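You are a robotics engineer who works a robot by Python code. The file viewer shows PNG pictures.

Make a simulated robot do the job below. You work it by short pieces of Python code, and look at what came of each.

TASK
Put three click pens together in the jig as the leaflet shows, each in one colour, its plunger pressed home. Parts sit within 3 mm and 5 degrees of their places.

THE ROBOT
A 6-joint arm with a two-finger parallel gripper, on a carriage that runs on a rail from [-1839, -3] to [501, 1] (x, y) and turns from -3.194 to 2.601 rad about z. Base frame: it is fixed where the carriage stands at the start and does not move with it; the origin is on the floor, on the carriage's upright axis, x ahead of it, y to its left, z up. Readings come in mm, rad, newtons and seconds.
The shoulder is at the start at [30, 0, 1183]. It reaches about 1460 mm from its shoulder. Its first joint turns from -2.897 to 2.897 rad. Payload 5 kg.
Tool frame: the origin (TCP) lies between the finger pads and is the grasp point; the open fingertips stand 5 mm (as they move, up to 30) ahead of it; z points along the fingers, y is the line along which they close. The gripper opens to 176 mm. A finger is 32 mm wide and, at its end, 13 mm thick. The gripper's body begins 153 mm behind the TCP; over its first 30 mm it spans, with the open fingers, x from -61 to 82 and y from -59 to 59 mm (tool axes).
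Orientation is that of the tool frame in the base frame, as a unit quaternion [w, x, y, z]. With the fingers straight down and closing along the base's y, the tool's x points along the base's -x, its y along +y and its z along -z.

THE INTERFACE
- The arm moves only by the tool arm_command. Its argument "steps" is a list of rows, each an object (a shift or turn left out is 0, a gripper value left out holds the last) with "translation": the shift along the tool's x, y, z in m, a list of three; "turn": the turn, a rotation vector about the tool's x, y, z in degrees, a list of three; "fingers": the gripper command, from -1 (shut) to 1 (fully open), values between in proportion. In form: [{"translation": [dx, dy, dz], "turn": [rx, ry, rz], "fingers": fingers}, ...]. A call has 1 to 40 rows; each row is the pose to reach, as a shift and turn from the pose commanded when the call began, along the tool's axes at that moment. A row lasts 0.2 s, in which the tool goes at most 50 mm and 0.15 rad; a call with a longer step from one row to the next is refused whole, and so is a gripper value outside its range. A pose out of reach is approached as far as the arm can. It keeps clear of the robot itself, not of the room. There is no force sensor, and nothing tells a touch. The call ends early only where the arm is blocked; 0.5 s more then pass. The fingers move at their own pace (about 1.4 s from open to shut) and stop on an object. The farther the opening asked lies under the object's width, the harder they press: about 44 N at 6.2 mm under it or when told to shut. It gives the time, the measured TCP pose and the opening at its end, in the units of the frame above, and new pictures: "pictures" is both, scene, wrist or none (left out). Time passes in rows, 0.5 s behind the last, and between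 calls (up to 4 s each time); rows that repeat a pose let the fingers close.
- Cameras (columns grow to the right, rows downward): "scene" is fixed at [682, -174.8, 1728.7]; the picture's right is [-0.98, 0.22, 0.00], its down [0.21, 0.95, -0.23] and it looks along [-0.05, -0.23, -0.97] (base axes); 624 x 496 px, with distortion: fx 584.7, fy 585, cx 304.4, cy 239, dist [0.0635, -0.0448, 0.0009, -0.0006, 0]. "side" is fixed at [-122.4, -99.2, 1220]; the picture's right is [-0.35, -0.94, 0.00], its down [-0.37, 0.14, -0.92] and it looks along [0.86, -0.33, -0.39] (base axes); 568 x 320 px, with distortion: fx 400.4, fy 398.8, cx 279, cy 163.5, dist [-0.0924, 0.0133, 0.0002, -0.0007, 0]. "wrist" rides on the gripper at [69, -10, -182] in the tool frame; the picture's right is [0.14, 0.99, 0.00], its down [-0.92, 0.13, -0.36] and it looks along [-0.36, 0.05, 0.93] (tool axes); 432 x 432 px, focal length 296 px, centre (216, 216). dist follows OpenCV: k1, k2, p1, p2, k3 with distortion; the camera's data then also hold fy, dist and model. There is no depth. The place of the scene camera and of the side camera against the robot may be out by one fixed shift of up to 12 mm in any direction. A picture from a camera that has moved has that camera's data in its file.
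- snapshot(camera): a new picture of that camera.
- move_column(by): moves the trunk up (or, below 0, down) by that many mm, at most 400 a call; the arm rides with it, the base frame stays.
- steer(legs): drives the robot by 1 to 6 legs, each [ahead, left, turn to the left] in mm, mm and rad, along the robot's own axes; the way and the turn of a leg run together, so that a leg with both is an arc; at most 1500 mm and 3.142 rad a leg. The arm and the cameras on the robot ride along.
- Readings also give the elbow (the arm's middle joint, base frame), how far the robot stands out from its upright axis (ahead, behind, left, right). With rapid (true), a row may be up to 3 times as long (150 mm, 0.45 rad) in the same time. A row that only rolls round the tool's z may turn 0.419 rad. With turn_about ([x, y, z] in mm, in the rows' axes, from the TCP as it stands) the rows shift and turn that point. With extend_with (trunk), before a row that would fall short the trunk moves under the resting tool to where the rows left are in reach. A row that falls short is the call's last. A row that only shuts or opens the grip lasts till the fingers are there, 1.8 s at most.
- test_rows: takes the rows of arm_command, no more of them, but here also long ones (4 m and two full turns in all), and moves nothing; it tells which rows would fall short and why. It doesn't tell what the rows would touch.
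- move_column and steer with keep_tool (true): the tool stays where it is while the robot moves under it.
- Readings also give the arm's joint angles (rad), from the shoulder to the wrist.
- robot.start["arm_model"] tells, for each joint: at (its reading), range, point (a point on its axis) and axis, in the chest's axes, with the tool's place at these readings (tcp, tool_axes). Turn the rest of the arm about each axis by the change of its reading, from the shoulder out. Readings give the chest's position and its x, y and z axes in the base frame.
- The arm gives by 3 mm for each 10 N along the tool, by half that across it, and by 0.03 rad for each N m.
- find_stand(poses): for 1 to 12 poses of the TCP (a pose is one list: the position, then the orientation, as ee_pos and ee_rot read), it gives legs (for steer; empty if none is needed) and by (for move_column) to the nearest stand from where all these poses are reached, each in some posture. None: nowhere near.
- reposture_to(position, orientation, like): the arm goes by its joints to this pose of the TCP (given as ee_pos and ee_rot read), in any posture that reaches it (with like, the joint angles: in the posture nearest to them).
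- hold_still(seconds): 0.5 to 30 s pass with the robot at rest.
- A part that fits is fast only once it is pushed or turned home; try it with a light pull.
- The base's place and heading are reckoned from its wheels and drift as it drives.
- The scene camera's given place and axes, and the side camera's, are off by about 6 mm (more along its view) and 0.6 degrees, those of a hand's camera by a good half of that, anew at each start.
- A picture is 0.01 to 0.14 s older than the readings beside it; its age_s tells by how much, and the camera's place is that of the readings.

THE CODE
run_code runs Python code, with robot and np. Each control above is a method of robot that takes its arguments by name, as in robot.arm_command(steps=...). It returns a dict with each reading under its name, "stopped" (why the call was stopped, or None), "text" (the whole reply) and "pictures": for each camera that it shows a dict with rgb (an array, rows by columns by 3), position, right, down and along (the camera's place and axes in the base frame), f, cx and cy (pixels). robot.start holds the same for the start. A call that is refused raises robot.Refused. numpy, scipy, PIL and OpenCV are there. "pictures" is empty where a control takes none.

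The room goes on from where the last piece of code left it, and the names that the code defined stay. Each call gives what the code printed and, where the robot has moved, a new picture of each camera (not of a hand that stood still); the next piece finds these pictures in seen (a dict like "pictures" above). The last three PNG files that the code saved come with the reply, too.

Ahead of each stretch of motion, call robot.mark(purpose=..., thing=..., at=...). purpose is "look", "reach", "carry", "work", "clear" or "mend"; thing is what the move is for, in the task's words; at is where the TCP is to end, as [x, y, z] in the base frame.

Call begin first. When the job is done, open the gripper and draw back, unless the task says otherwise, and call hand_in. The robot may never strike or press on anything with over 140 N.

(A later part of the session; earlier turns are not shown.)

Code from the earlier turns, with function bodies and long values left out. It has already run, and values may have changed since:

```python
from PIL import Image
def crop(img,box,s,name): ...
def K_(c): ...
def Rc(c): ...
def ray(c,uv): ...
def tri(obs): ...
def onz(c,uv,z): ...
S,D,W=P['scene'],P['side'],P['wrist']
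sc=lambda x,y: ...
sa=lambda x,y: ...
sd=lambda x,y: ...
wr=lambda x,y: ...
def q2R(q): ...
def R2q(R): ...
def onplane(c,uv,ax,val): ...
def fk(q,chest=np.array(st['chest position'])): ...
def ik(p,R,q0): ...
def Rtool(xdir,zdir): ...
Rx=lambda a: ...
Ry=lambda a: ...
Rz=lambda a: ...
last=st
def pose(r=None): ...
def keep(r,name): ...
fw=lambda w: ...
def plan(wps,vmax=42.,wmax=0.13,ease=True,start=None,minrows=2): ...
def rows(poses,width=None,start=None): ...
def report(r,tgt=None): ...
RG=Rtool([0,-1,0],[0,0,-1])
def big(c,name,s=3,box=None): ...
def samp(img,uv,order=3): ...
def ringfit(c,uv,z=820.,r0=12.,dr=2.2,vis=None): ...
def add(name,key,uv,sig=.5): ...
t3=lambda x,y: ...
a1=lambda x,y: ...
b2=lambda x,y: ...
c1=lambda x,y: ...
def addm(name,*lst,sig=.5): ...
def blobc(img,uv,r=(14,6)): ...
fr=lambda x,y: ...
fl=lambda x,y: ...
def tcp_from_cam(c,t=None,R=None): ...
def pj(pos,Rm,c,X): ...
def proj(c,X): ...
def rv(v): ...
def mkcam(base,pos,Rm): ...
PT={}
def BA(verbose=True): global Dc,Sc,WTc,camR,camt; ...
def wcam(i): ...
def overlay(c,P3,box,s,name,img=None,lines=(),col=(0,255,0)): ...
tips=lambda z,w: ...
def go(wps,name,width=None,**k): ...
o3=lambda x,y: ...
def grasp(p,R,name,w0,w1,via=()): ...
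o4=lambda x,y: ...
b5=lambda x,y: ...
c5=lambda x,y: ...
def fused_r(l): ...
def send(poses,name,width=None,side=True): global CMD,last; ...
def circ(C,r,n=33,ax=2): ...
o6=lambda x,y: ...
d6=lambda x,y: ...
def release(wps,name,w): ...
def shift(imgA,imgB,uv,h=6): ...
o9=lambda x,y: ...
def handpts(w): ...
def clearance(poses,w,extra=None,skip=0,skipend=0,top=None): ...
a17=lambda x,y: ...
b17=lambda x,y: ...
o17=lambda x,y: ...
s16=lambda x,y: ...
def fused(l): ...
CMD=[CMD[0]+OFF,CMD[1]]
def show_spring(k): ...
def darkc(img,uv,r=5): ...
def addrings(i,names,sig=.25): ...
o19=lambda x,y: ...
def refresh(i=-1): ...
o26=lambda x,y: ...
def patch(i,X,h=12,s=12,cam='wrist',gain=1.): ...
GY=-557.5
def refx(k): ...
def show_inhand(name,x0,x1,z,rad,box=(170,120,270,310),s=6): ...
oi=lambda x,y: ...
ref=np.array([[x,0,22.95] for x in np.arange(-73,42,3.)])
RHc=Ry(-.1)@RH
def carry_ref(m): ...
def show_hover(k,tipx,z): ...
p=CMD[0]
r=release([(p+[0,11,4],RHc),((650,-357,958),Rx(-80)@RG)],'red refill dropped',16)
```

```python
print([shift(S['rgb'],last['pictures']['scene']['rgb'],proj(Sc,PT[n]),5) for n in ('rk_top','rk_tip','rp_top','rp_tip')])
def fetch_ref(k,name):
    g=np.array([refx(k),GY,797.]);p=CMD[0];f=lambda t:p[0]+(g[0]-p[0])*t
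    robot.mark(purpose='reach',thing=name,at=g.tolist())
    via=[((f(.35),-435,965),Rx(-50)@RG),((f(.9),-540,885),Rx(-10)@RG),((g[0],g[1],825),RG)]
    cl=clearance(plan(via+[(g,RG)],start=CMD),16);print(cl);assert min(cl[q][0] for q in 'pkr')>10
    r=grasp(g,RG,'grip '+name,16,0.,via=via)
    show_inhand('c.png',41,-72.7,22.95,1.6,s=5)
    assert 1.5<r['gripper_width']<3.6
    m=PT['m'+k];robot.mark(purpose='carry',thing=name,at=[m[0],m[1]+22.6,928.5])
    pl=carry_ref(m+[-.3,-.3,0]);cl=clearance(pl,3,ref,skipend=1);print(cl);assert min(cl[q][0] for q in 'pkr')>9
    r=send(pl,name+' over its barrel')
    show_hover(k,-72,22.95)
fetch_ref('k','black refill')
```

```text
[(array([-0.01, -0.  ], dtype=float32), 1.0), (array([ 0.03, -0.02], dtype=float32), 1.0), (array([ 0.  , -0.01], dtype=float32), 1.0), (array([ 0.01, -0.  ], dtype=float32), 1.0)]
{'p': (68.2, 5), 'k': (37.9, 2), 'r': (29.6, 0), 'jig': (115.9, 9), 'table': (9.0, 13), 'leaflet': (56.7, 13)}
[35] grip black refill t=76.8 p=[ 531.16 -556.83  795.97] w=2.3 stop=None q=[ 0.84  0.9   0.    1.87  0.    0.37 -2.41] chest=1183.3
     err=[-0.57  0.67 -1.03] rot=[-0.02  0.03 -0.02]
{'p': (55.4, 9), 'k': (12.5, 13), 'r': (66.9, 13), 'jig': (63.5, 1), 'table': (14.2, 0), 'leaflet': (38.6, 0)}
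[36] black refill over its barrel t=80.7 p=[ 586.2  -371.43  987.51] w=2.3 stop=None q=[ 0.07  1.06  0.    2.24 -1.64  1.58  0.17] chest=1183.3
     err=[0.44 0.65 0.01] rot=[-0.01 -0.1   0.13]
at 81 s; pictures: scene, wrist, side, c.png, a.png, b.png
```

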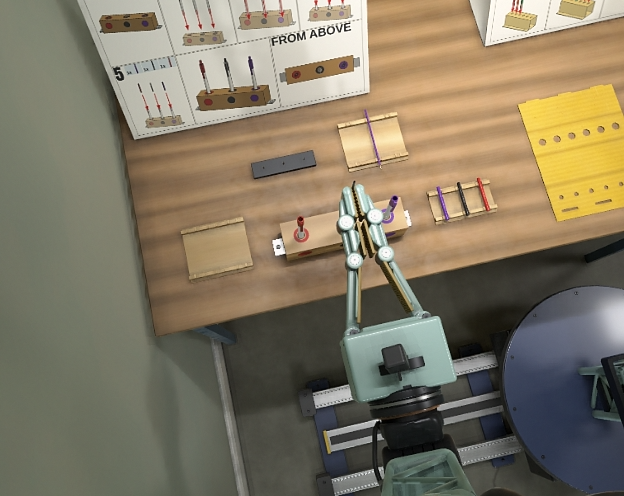

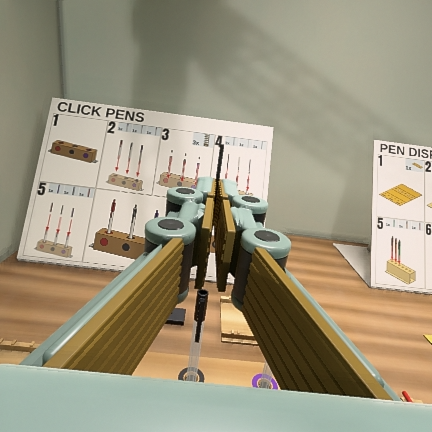

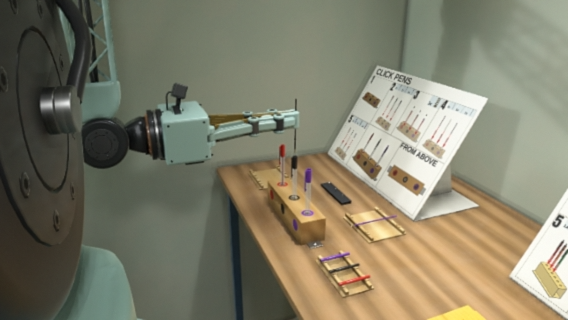

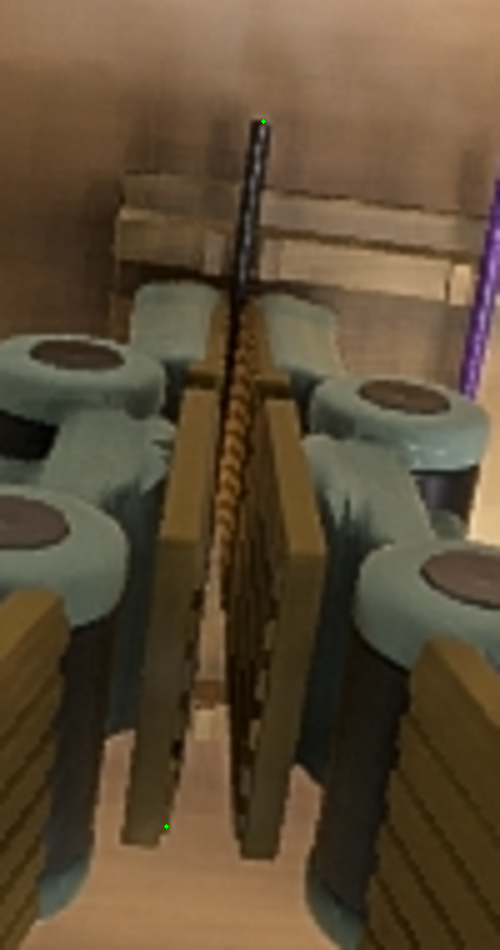

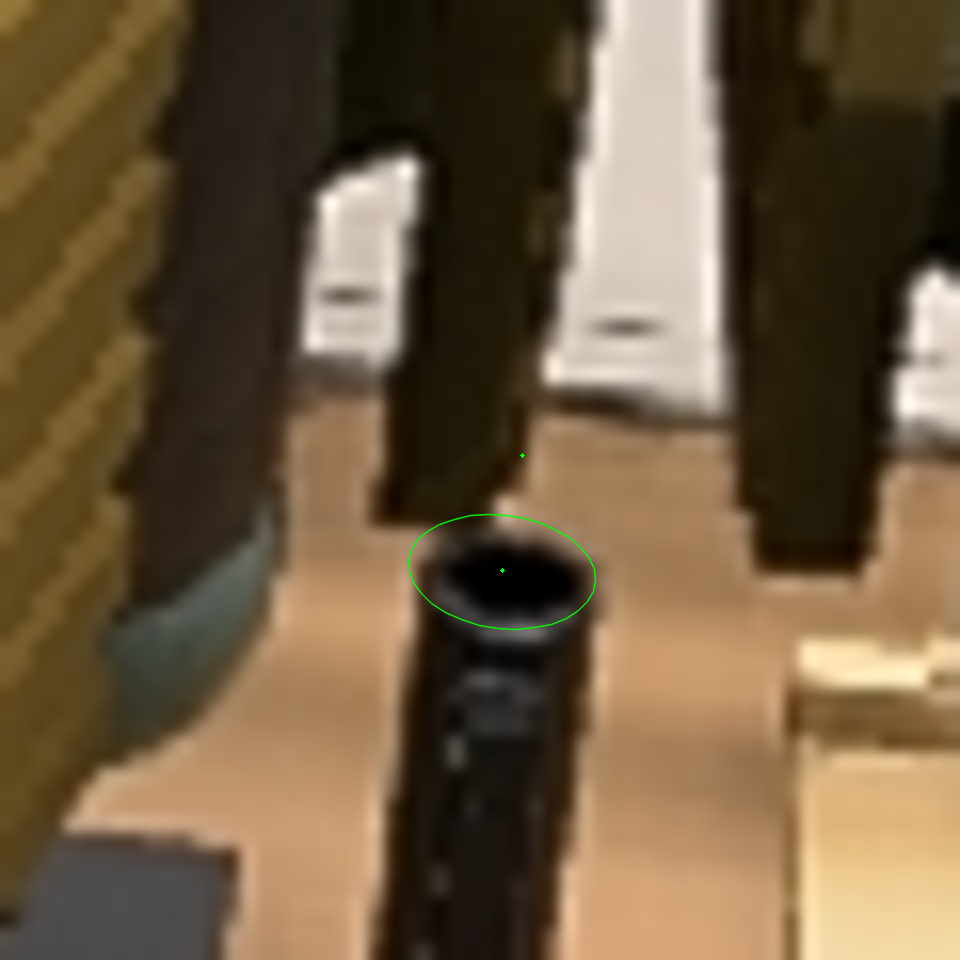

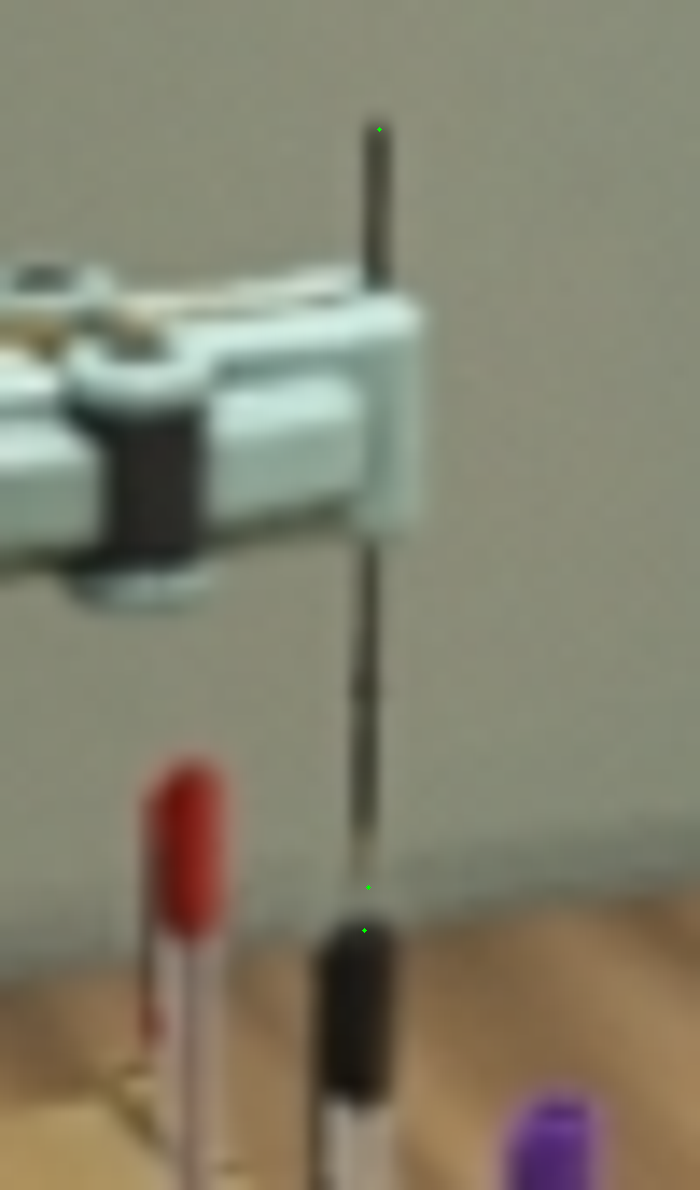

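```python
def feed_ref(name,d=(0,0,0)):
    p=CMD[0]+d;before=last['pictures']['wrist']['rgb']
    r=go([(p+[0,0,-7],RHc),((p[0],p[1],928.5),RHc)],name+' in barrel',vmax=16)
    im=[np.array(Image.fromarray(a).crop((190,125,250,300)).resize((360,1050),Image.BICUBIC)) for a in (before,r['pictures']['wrist']['rgb'])]
    Image.fromarray(np.hstack(im)).save('a.png')
    big(r['pictures']['side'],'b.png',9,(250,100,370,220))
feed_ref('black refill')
```

```text
[37] black refill in barrel t=82.3 p=[ 585.33 -372.79  928.35] w=2.3 stop=None q=[ 0.07  1.16  0.    2.19 -1.64  1.58  0.22] chest=1183.3
     err=[-0.43 -0.7  -0.15] rot=[ 0.18 -0.09 -0.01]
at 82 s; pictures: scene, wrist, side, a.png, b.png
```

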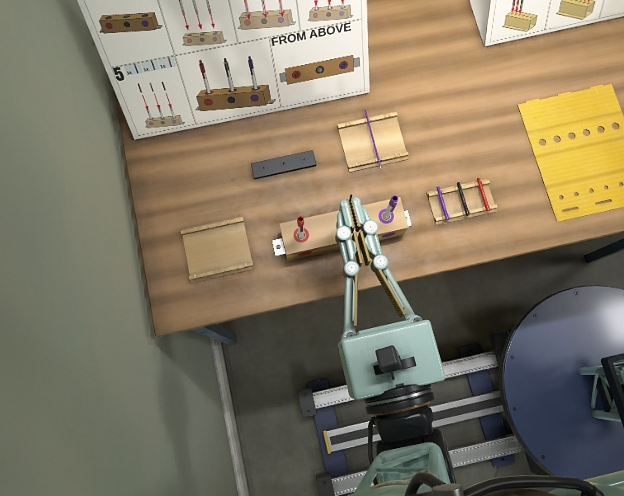

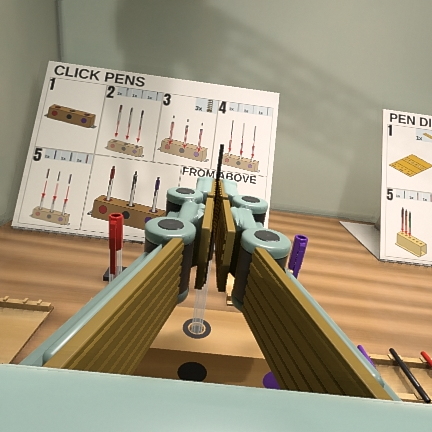

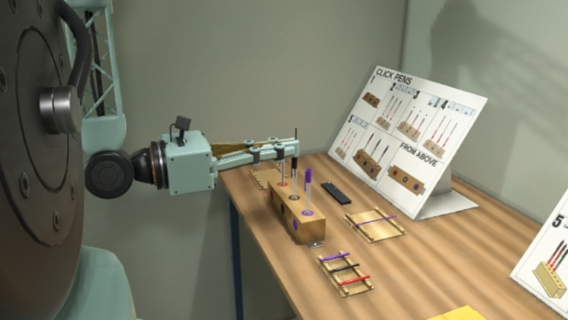

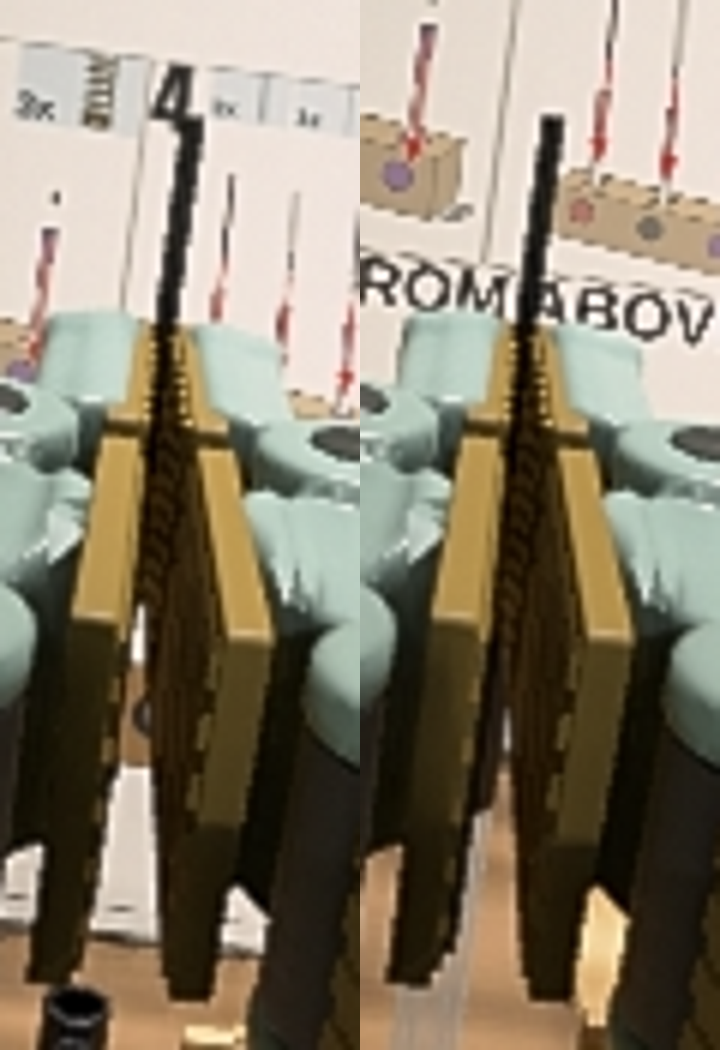

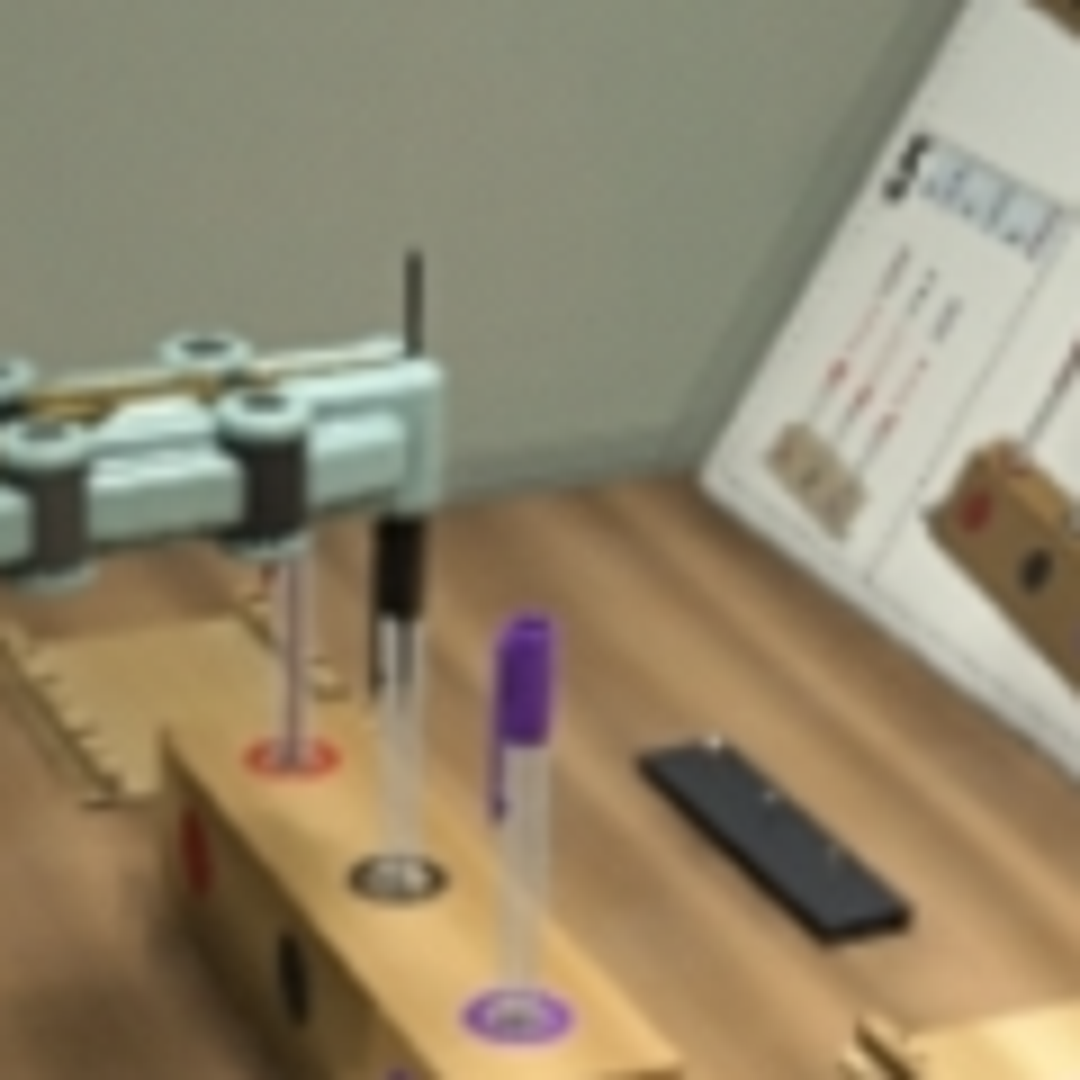

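```python
def drop_ref(name,k):
    p=CMD[0];e=(p[0]-3,-362,958)
    robot.mark(purpose='clear',thing=name,at=list(e))
    r=release([(p+[0,9,4],RHc),(e,Rx(-80)@RG)],name+' dropped',16)
    big(r['pictures']['wrist'],'a.png',6,(150,170,290,340))
    big(r['pictures']['side'],'b.png',9,(250,100,370,220))
drop_ref('black refill','k')
print([shift(S['rgb'],last['pictures']['scene']['rgb'],proj(Sc,PT[n]),5) for n in ('rp_top','rp_tip')])
```

```text
[38] black refill dropped t=84.0 p=[ 583.19 -362.86  957.31] w=16.0 stop=None q=[ 0.06  1.02  0.    2.27 -1.66  1.41  0.15] chest=1183.3
     err=[ 0.44 -0.86 -0.69] rot=[-0.16 -0.08  0.06]
[(array([ 0.  , -0.04], dtype=float32), 1.0), (array([0.01, 0.01], dtype=float32), 1.0)]
at 84 s; pictures: scene, wrist, side, a.png, b.png
```

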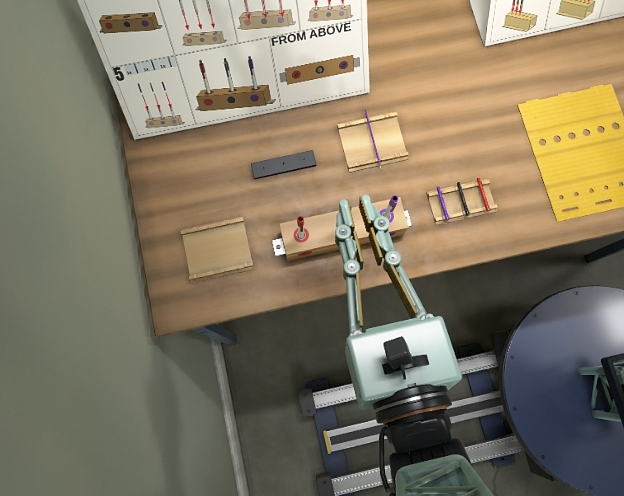

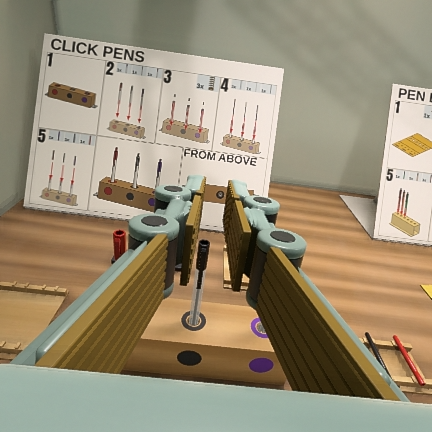

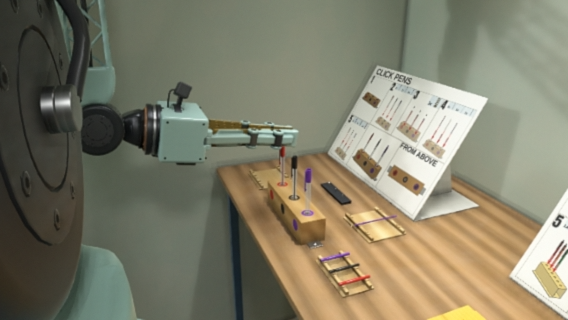

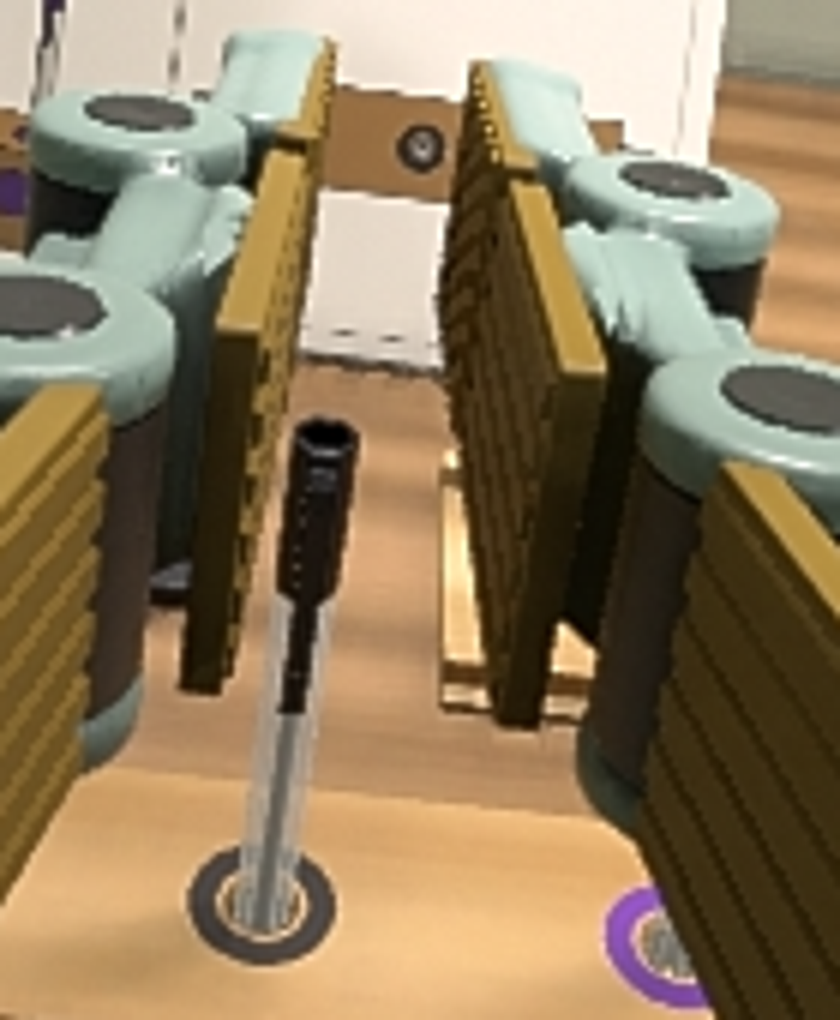

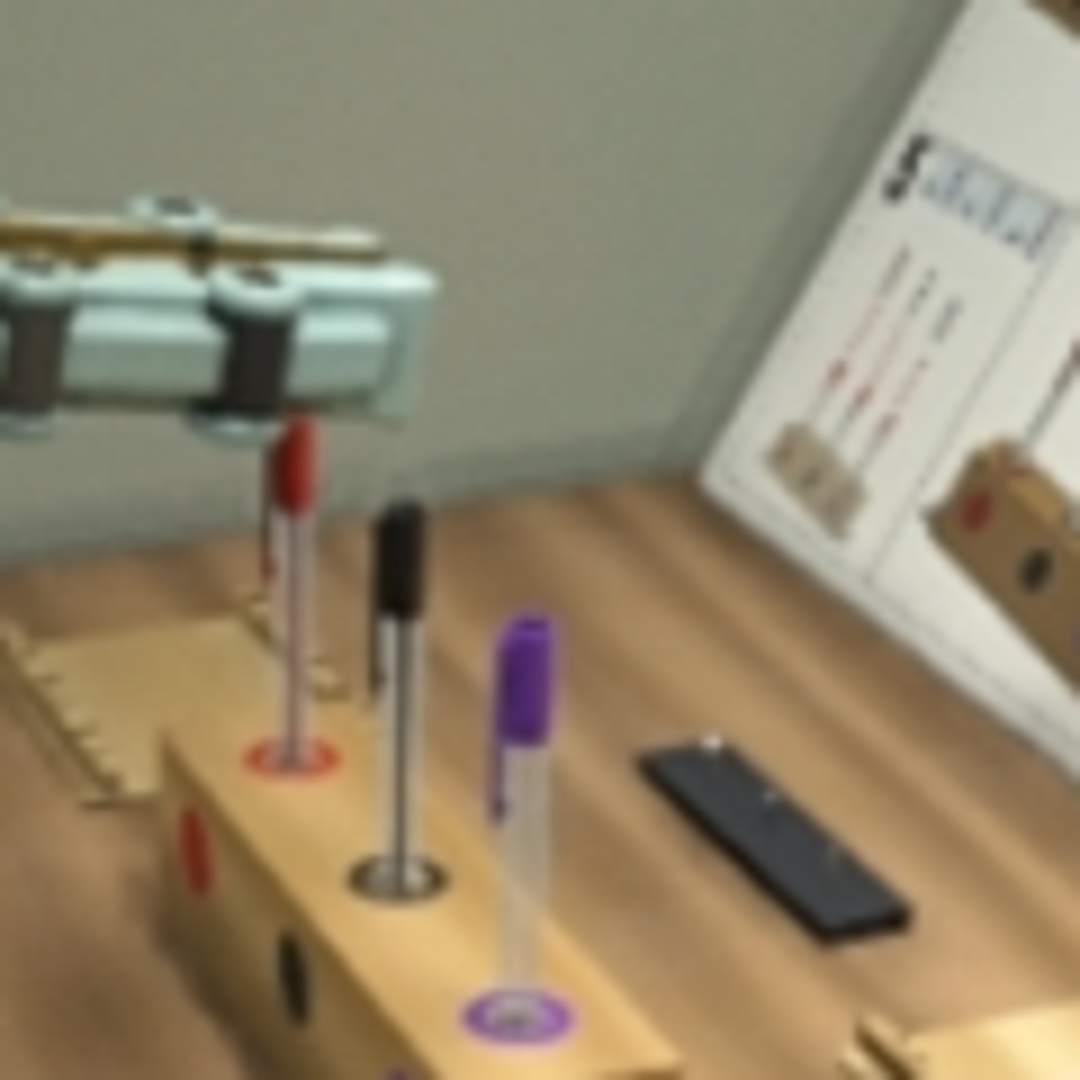

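```python
fetch_ref('p','purple refill')
```

```text
{'p': (39.7, 2), 'k': (29.2, 0), 'r': (54.3, 1), 'jig': (115.8, 9), 'table': (9.0, 13), 'leaflet': (56.7, 13)}
[39] grip purple refill t=88.8 p=[ 495.5  -558.11  797.88] w=2.3 stop=None q=[ 0.87  0.88  0.    1.93 -0.    0.33 -2.44] chest=1183.3
     err=[-1.27 -0.61  0.88] rot=[-0.1   0.16 -0.11]
{'p': (12.5, 13), 'k': (65.8, 13), 'r': (123.6, 13), 'jig': (63.5, 1), 'table': (14.2, 0), 'leaflet': (38.6, 0)}
[40] purple refill over its barrel t=92.8 p=[ 516.   -370.78  987.57] w=2.3 stop=None q=[ 0.08  1.08  0.    2.38 -1.65  1.59  0.33] chest=1183.3
     err=[-0.29  1.4   0.07] rot=[ 0.03 -0.16 -0.02]
at 93 s; pictures: scene, wrist, side, c.png, a.png, b.png
```

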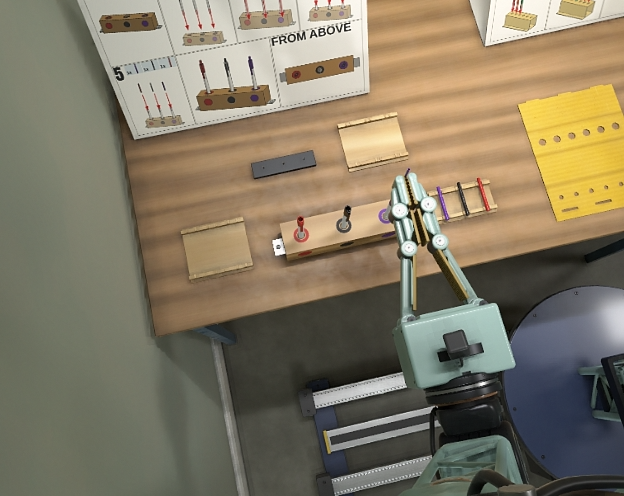

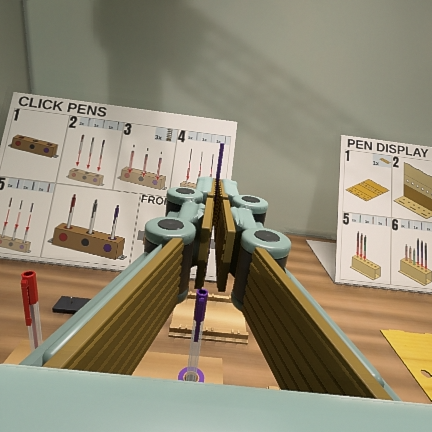

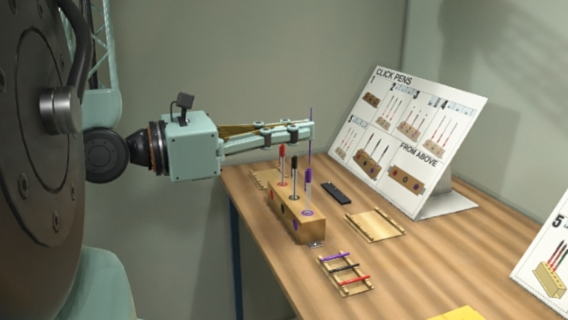

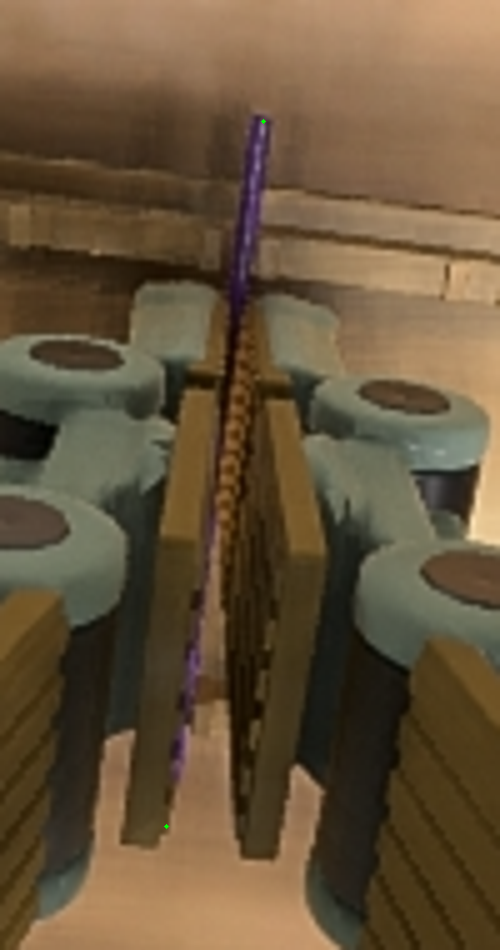

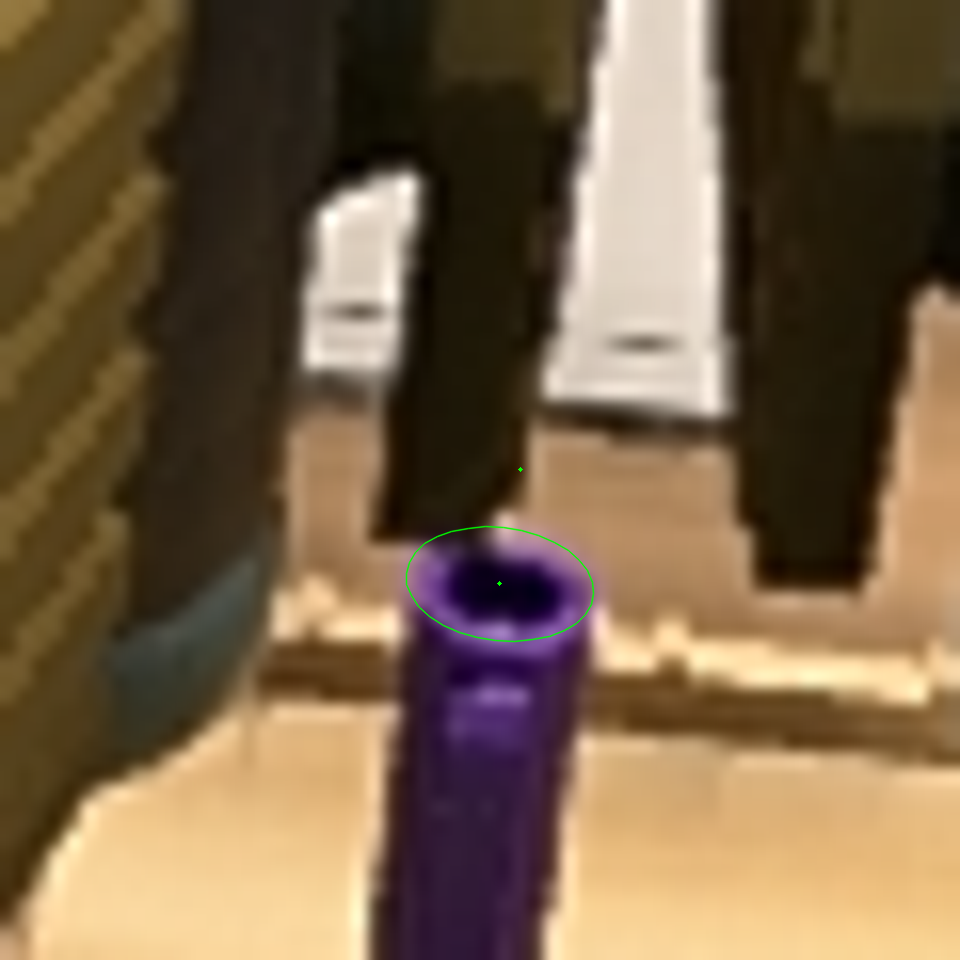

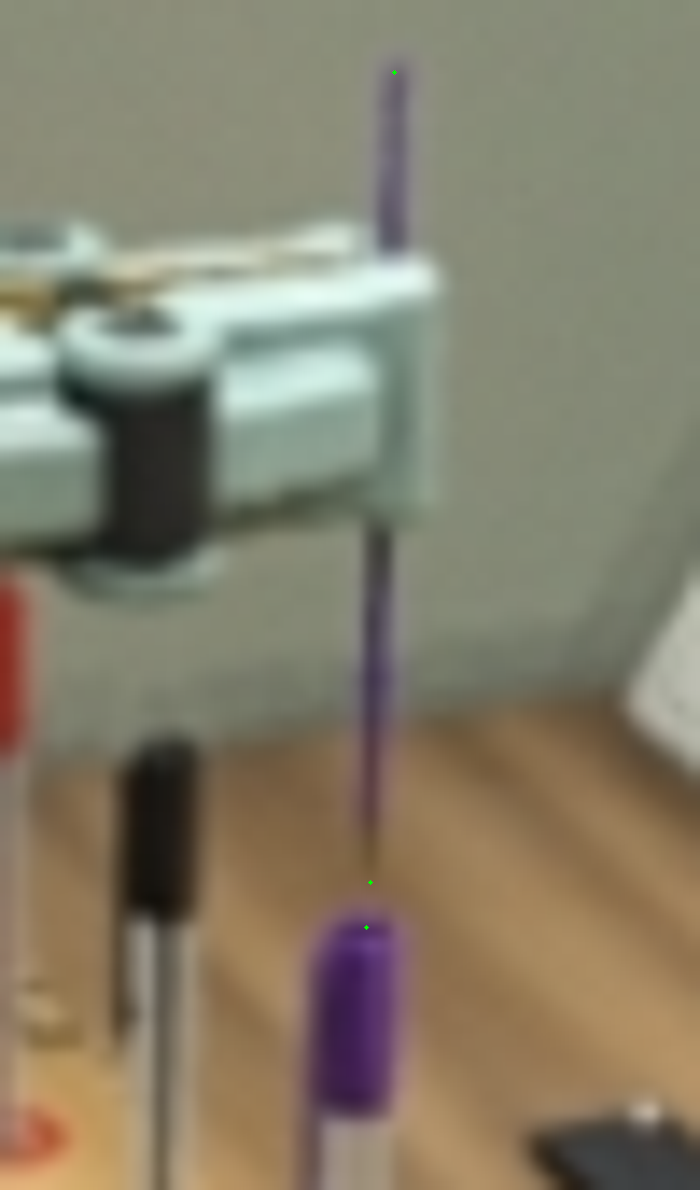

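```python
feed_ref('purple refill',(0,.3,0))
```

```text
[41] purple refill in barrel t=94.4 p=[ 515.94 -372.27  927.24] w=2.3 stop=None q=[ 0.08  1.19  0.    2.33 -1.64  1.6   0.38] chest=1183.3
     err=[-0.35 -0.4  -1.26] rot=[ 0.07 -0.09  0.01]
at 94 s; pictures: scene, wrist, side, a.png, b.png
```

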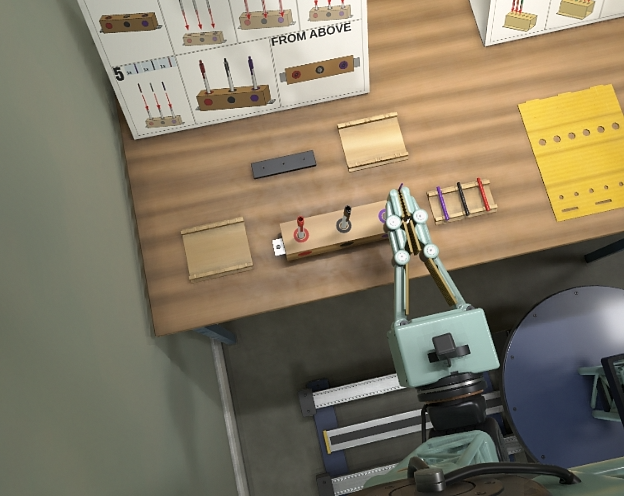

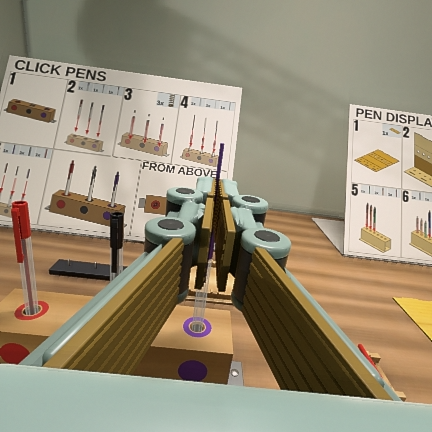

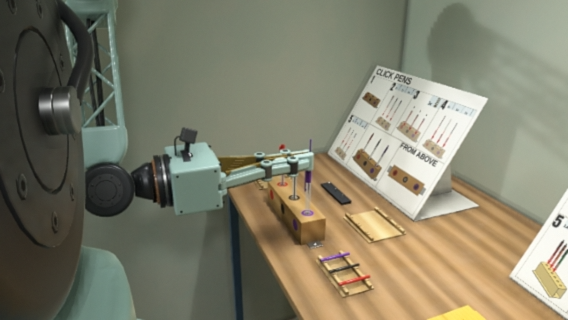

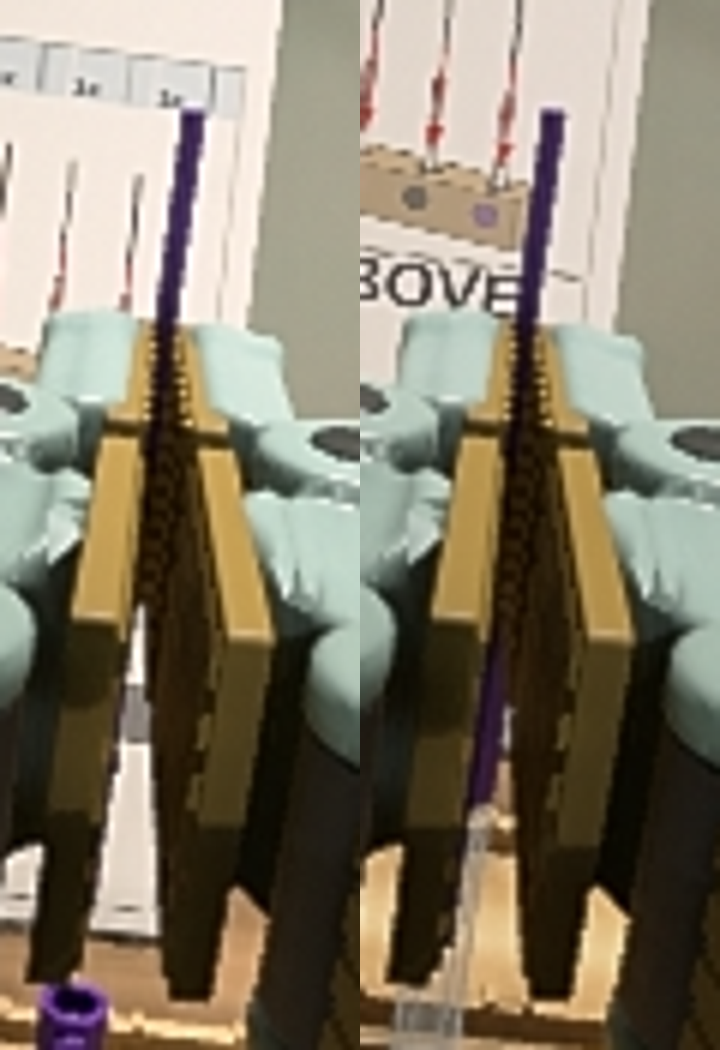

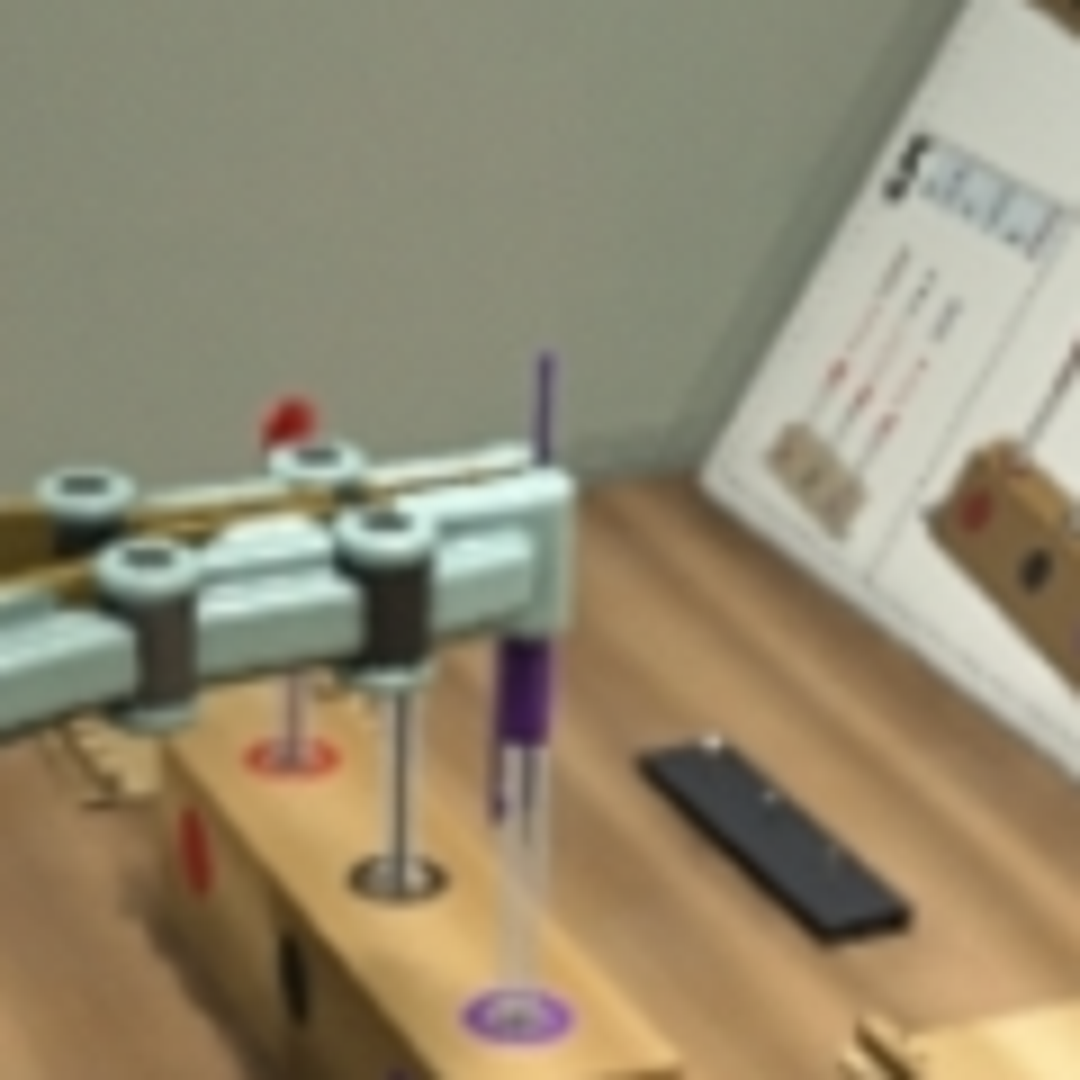

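```python
p=CMD[0];e=(515,-368,958)
robot.mark(purpose='clear',thing='purple refill',at=list(e))
r=release([(p+[0,8,4],RHc),(e,Rx(-78)@RG)],'purple refill dropped',16)
big(r['pictures']['wrist'],'a.png',6,(150,170,290,340))
big(r['pictures']['side'],'b.png',9,(250,100,370,220))
c17=wcam(17)
for uv in [(312,210),(295,268),(165,670),(150,727),(630,255),(615,312),(440,707),(425,765)]: print(onz(c17,b17(*uv),771.4))
c22=wcam(22);overlay(c22,[PT[n] for n in ('pp_a','pp_b','pk_a','pk_b','pr_a','pr_b')],(300,228,432,328),10,'c.png')
print([(n,PT[n]) for n in ('pp_a','pp_b','pk_a','pk_b','pr_a','pr_b')])
```

```text
[42] purple refill dropped t=95.9 p=[ 515.39 -367.71  958.35] w=16.1 stop=None q=[ 0.08  1.01  0.    2.41 -1.71  1.4   0.28] chest=1183.3
     err=[0.39 0.29 0.35] rot=[-0.2   0.07  0.03]
[ 429.33 -427.27  771.4 ]
[ 429.19 -421.96  771.4 ]
[ 429.23 -382.84  771.4 ]
[ 428.93 -377.01  771.4 ]
[ 401.6  -426.82  771.4 ]
[ 401.13 -421.58  771.4 ]
[ 403.92 -382.38  771.4 ]
[ 403.4  -376.41  771.4 ]
[('pp_a', array([ 411.73, -433.29,  775.59])), ('pp_b', array([ 411.49, -374.32,  775.7 ])), ('pk_a', array([ 376.83, -432.94,  775.56])), ('pk_b', array([ 376.75, -375.11,  775.75])), ('pr_a', array([ 341.49, -432.71,  775.63])), ('pr_b', array([ 341.67, -374.94,  775.83]))]
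at 96 s; pictures: scene, wrist, side, a.png, b.png, c.png
```

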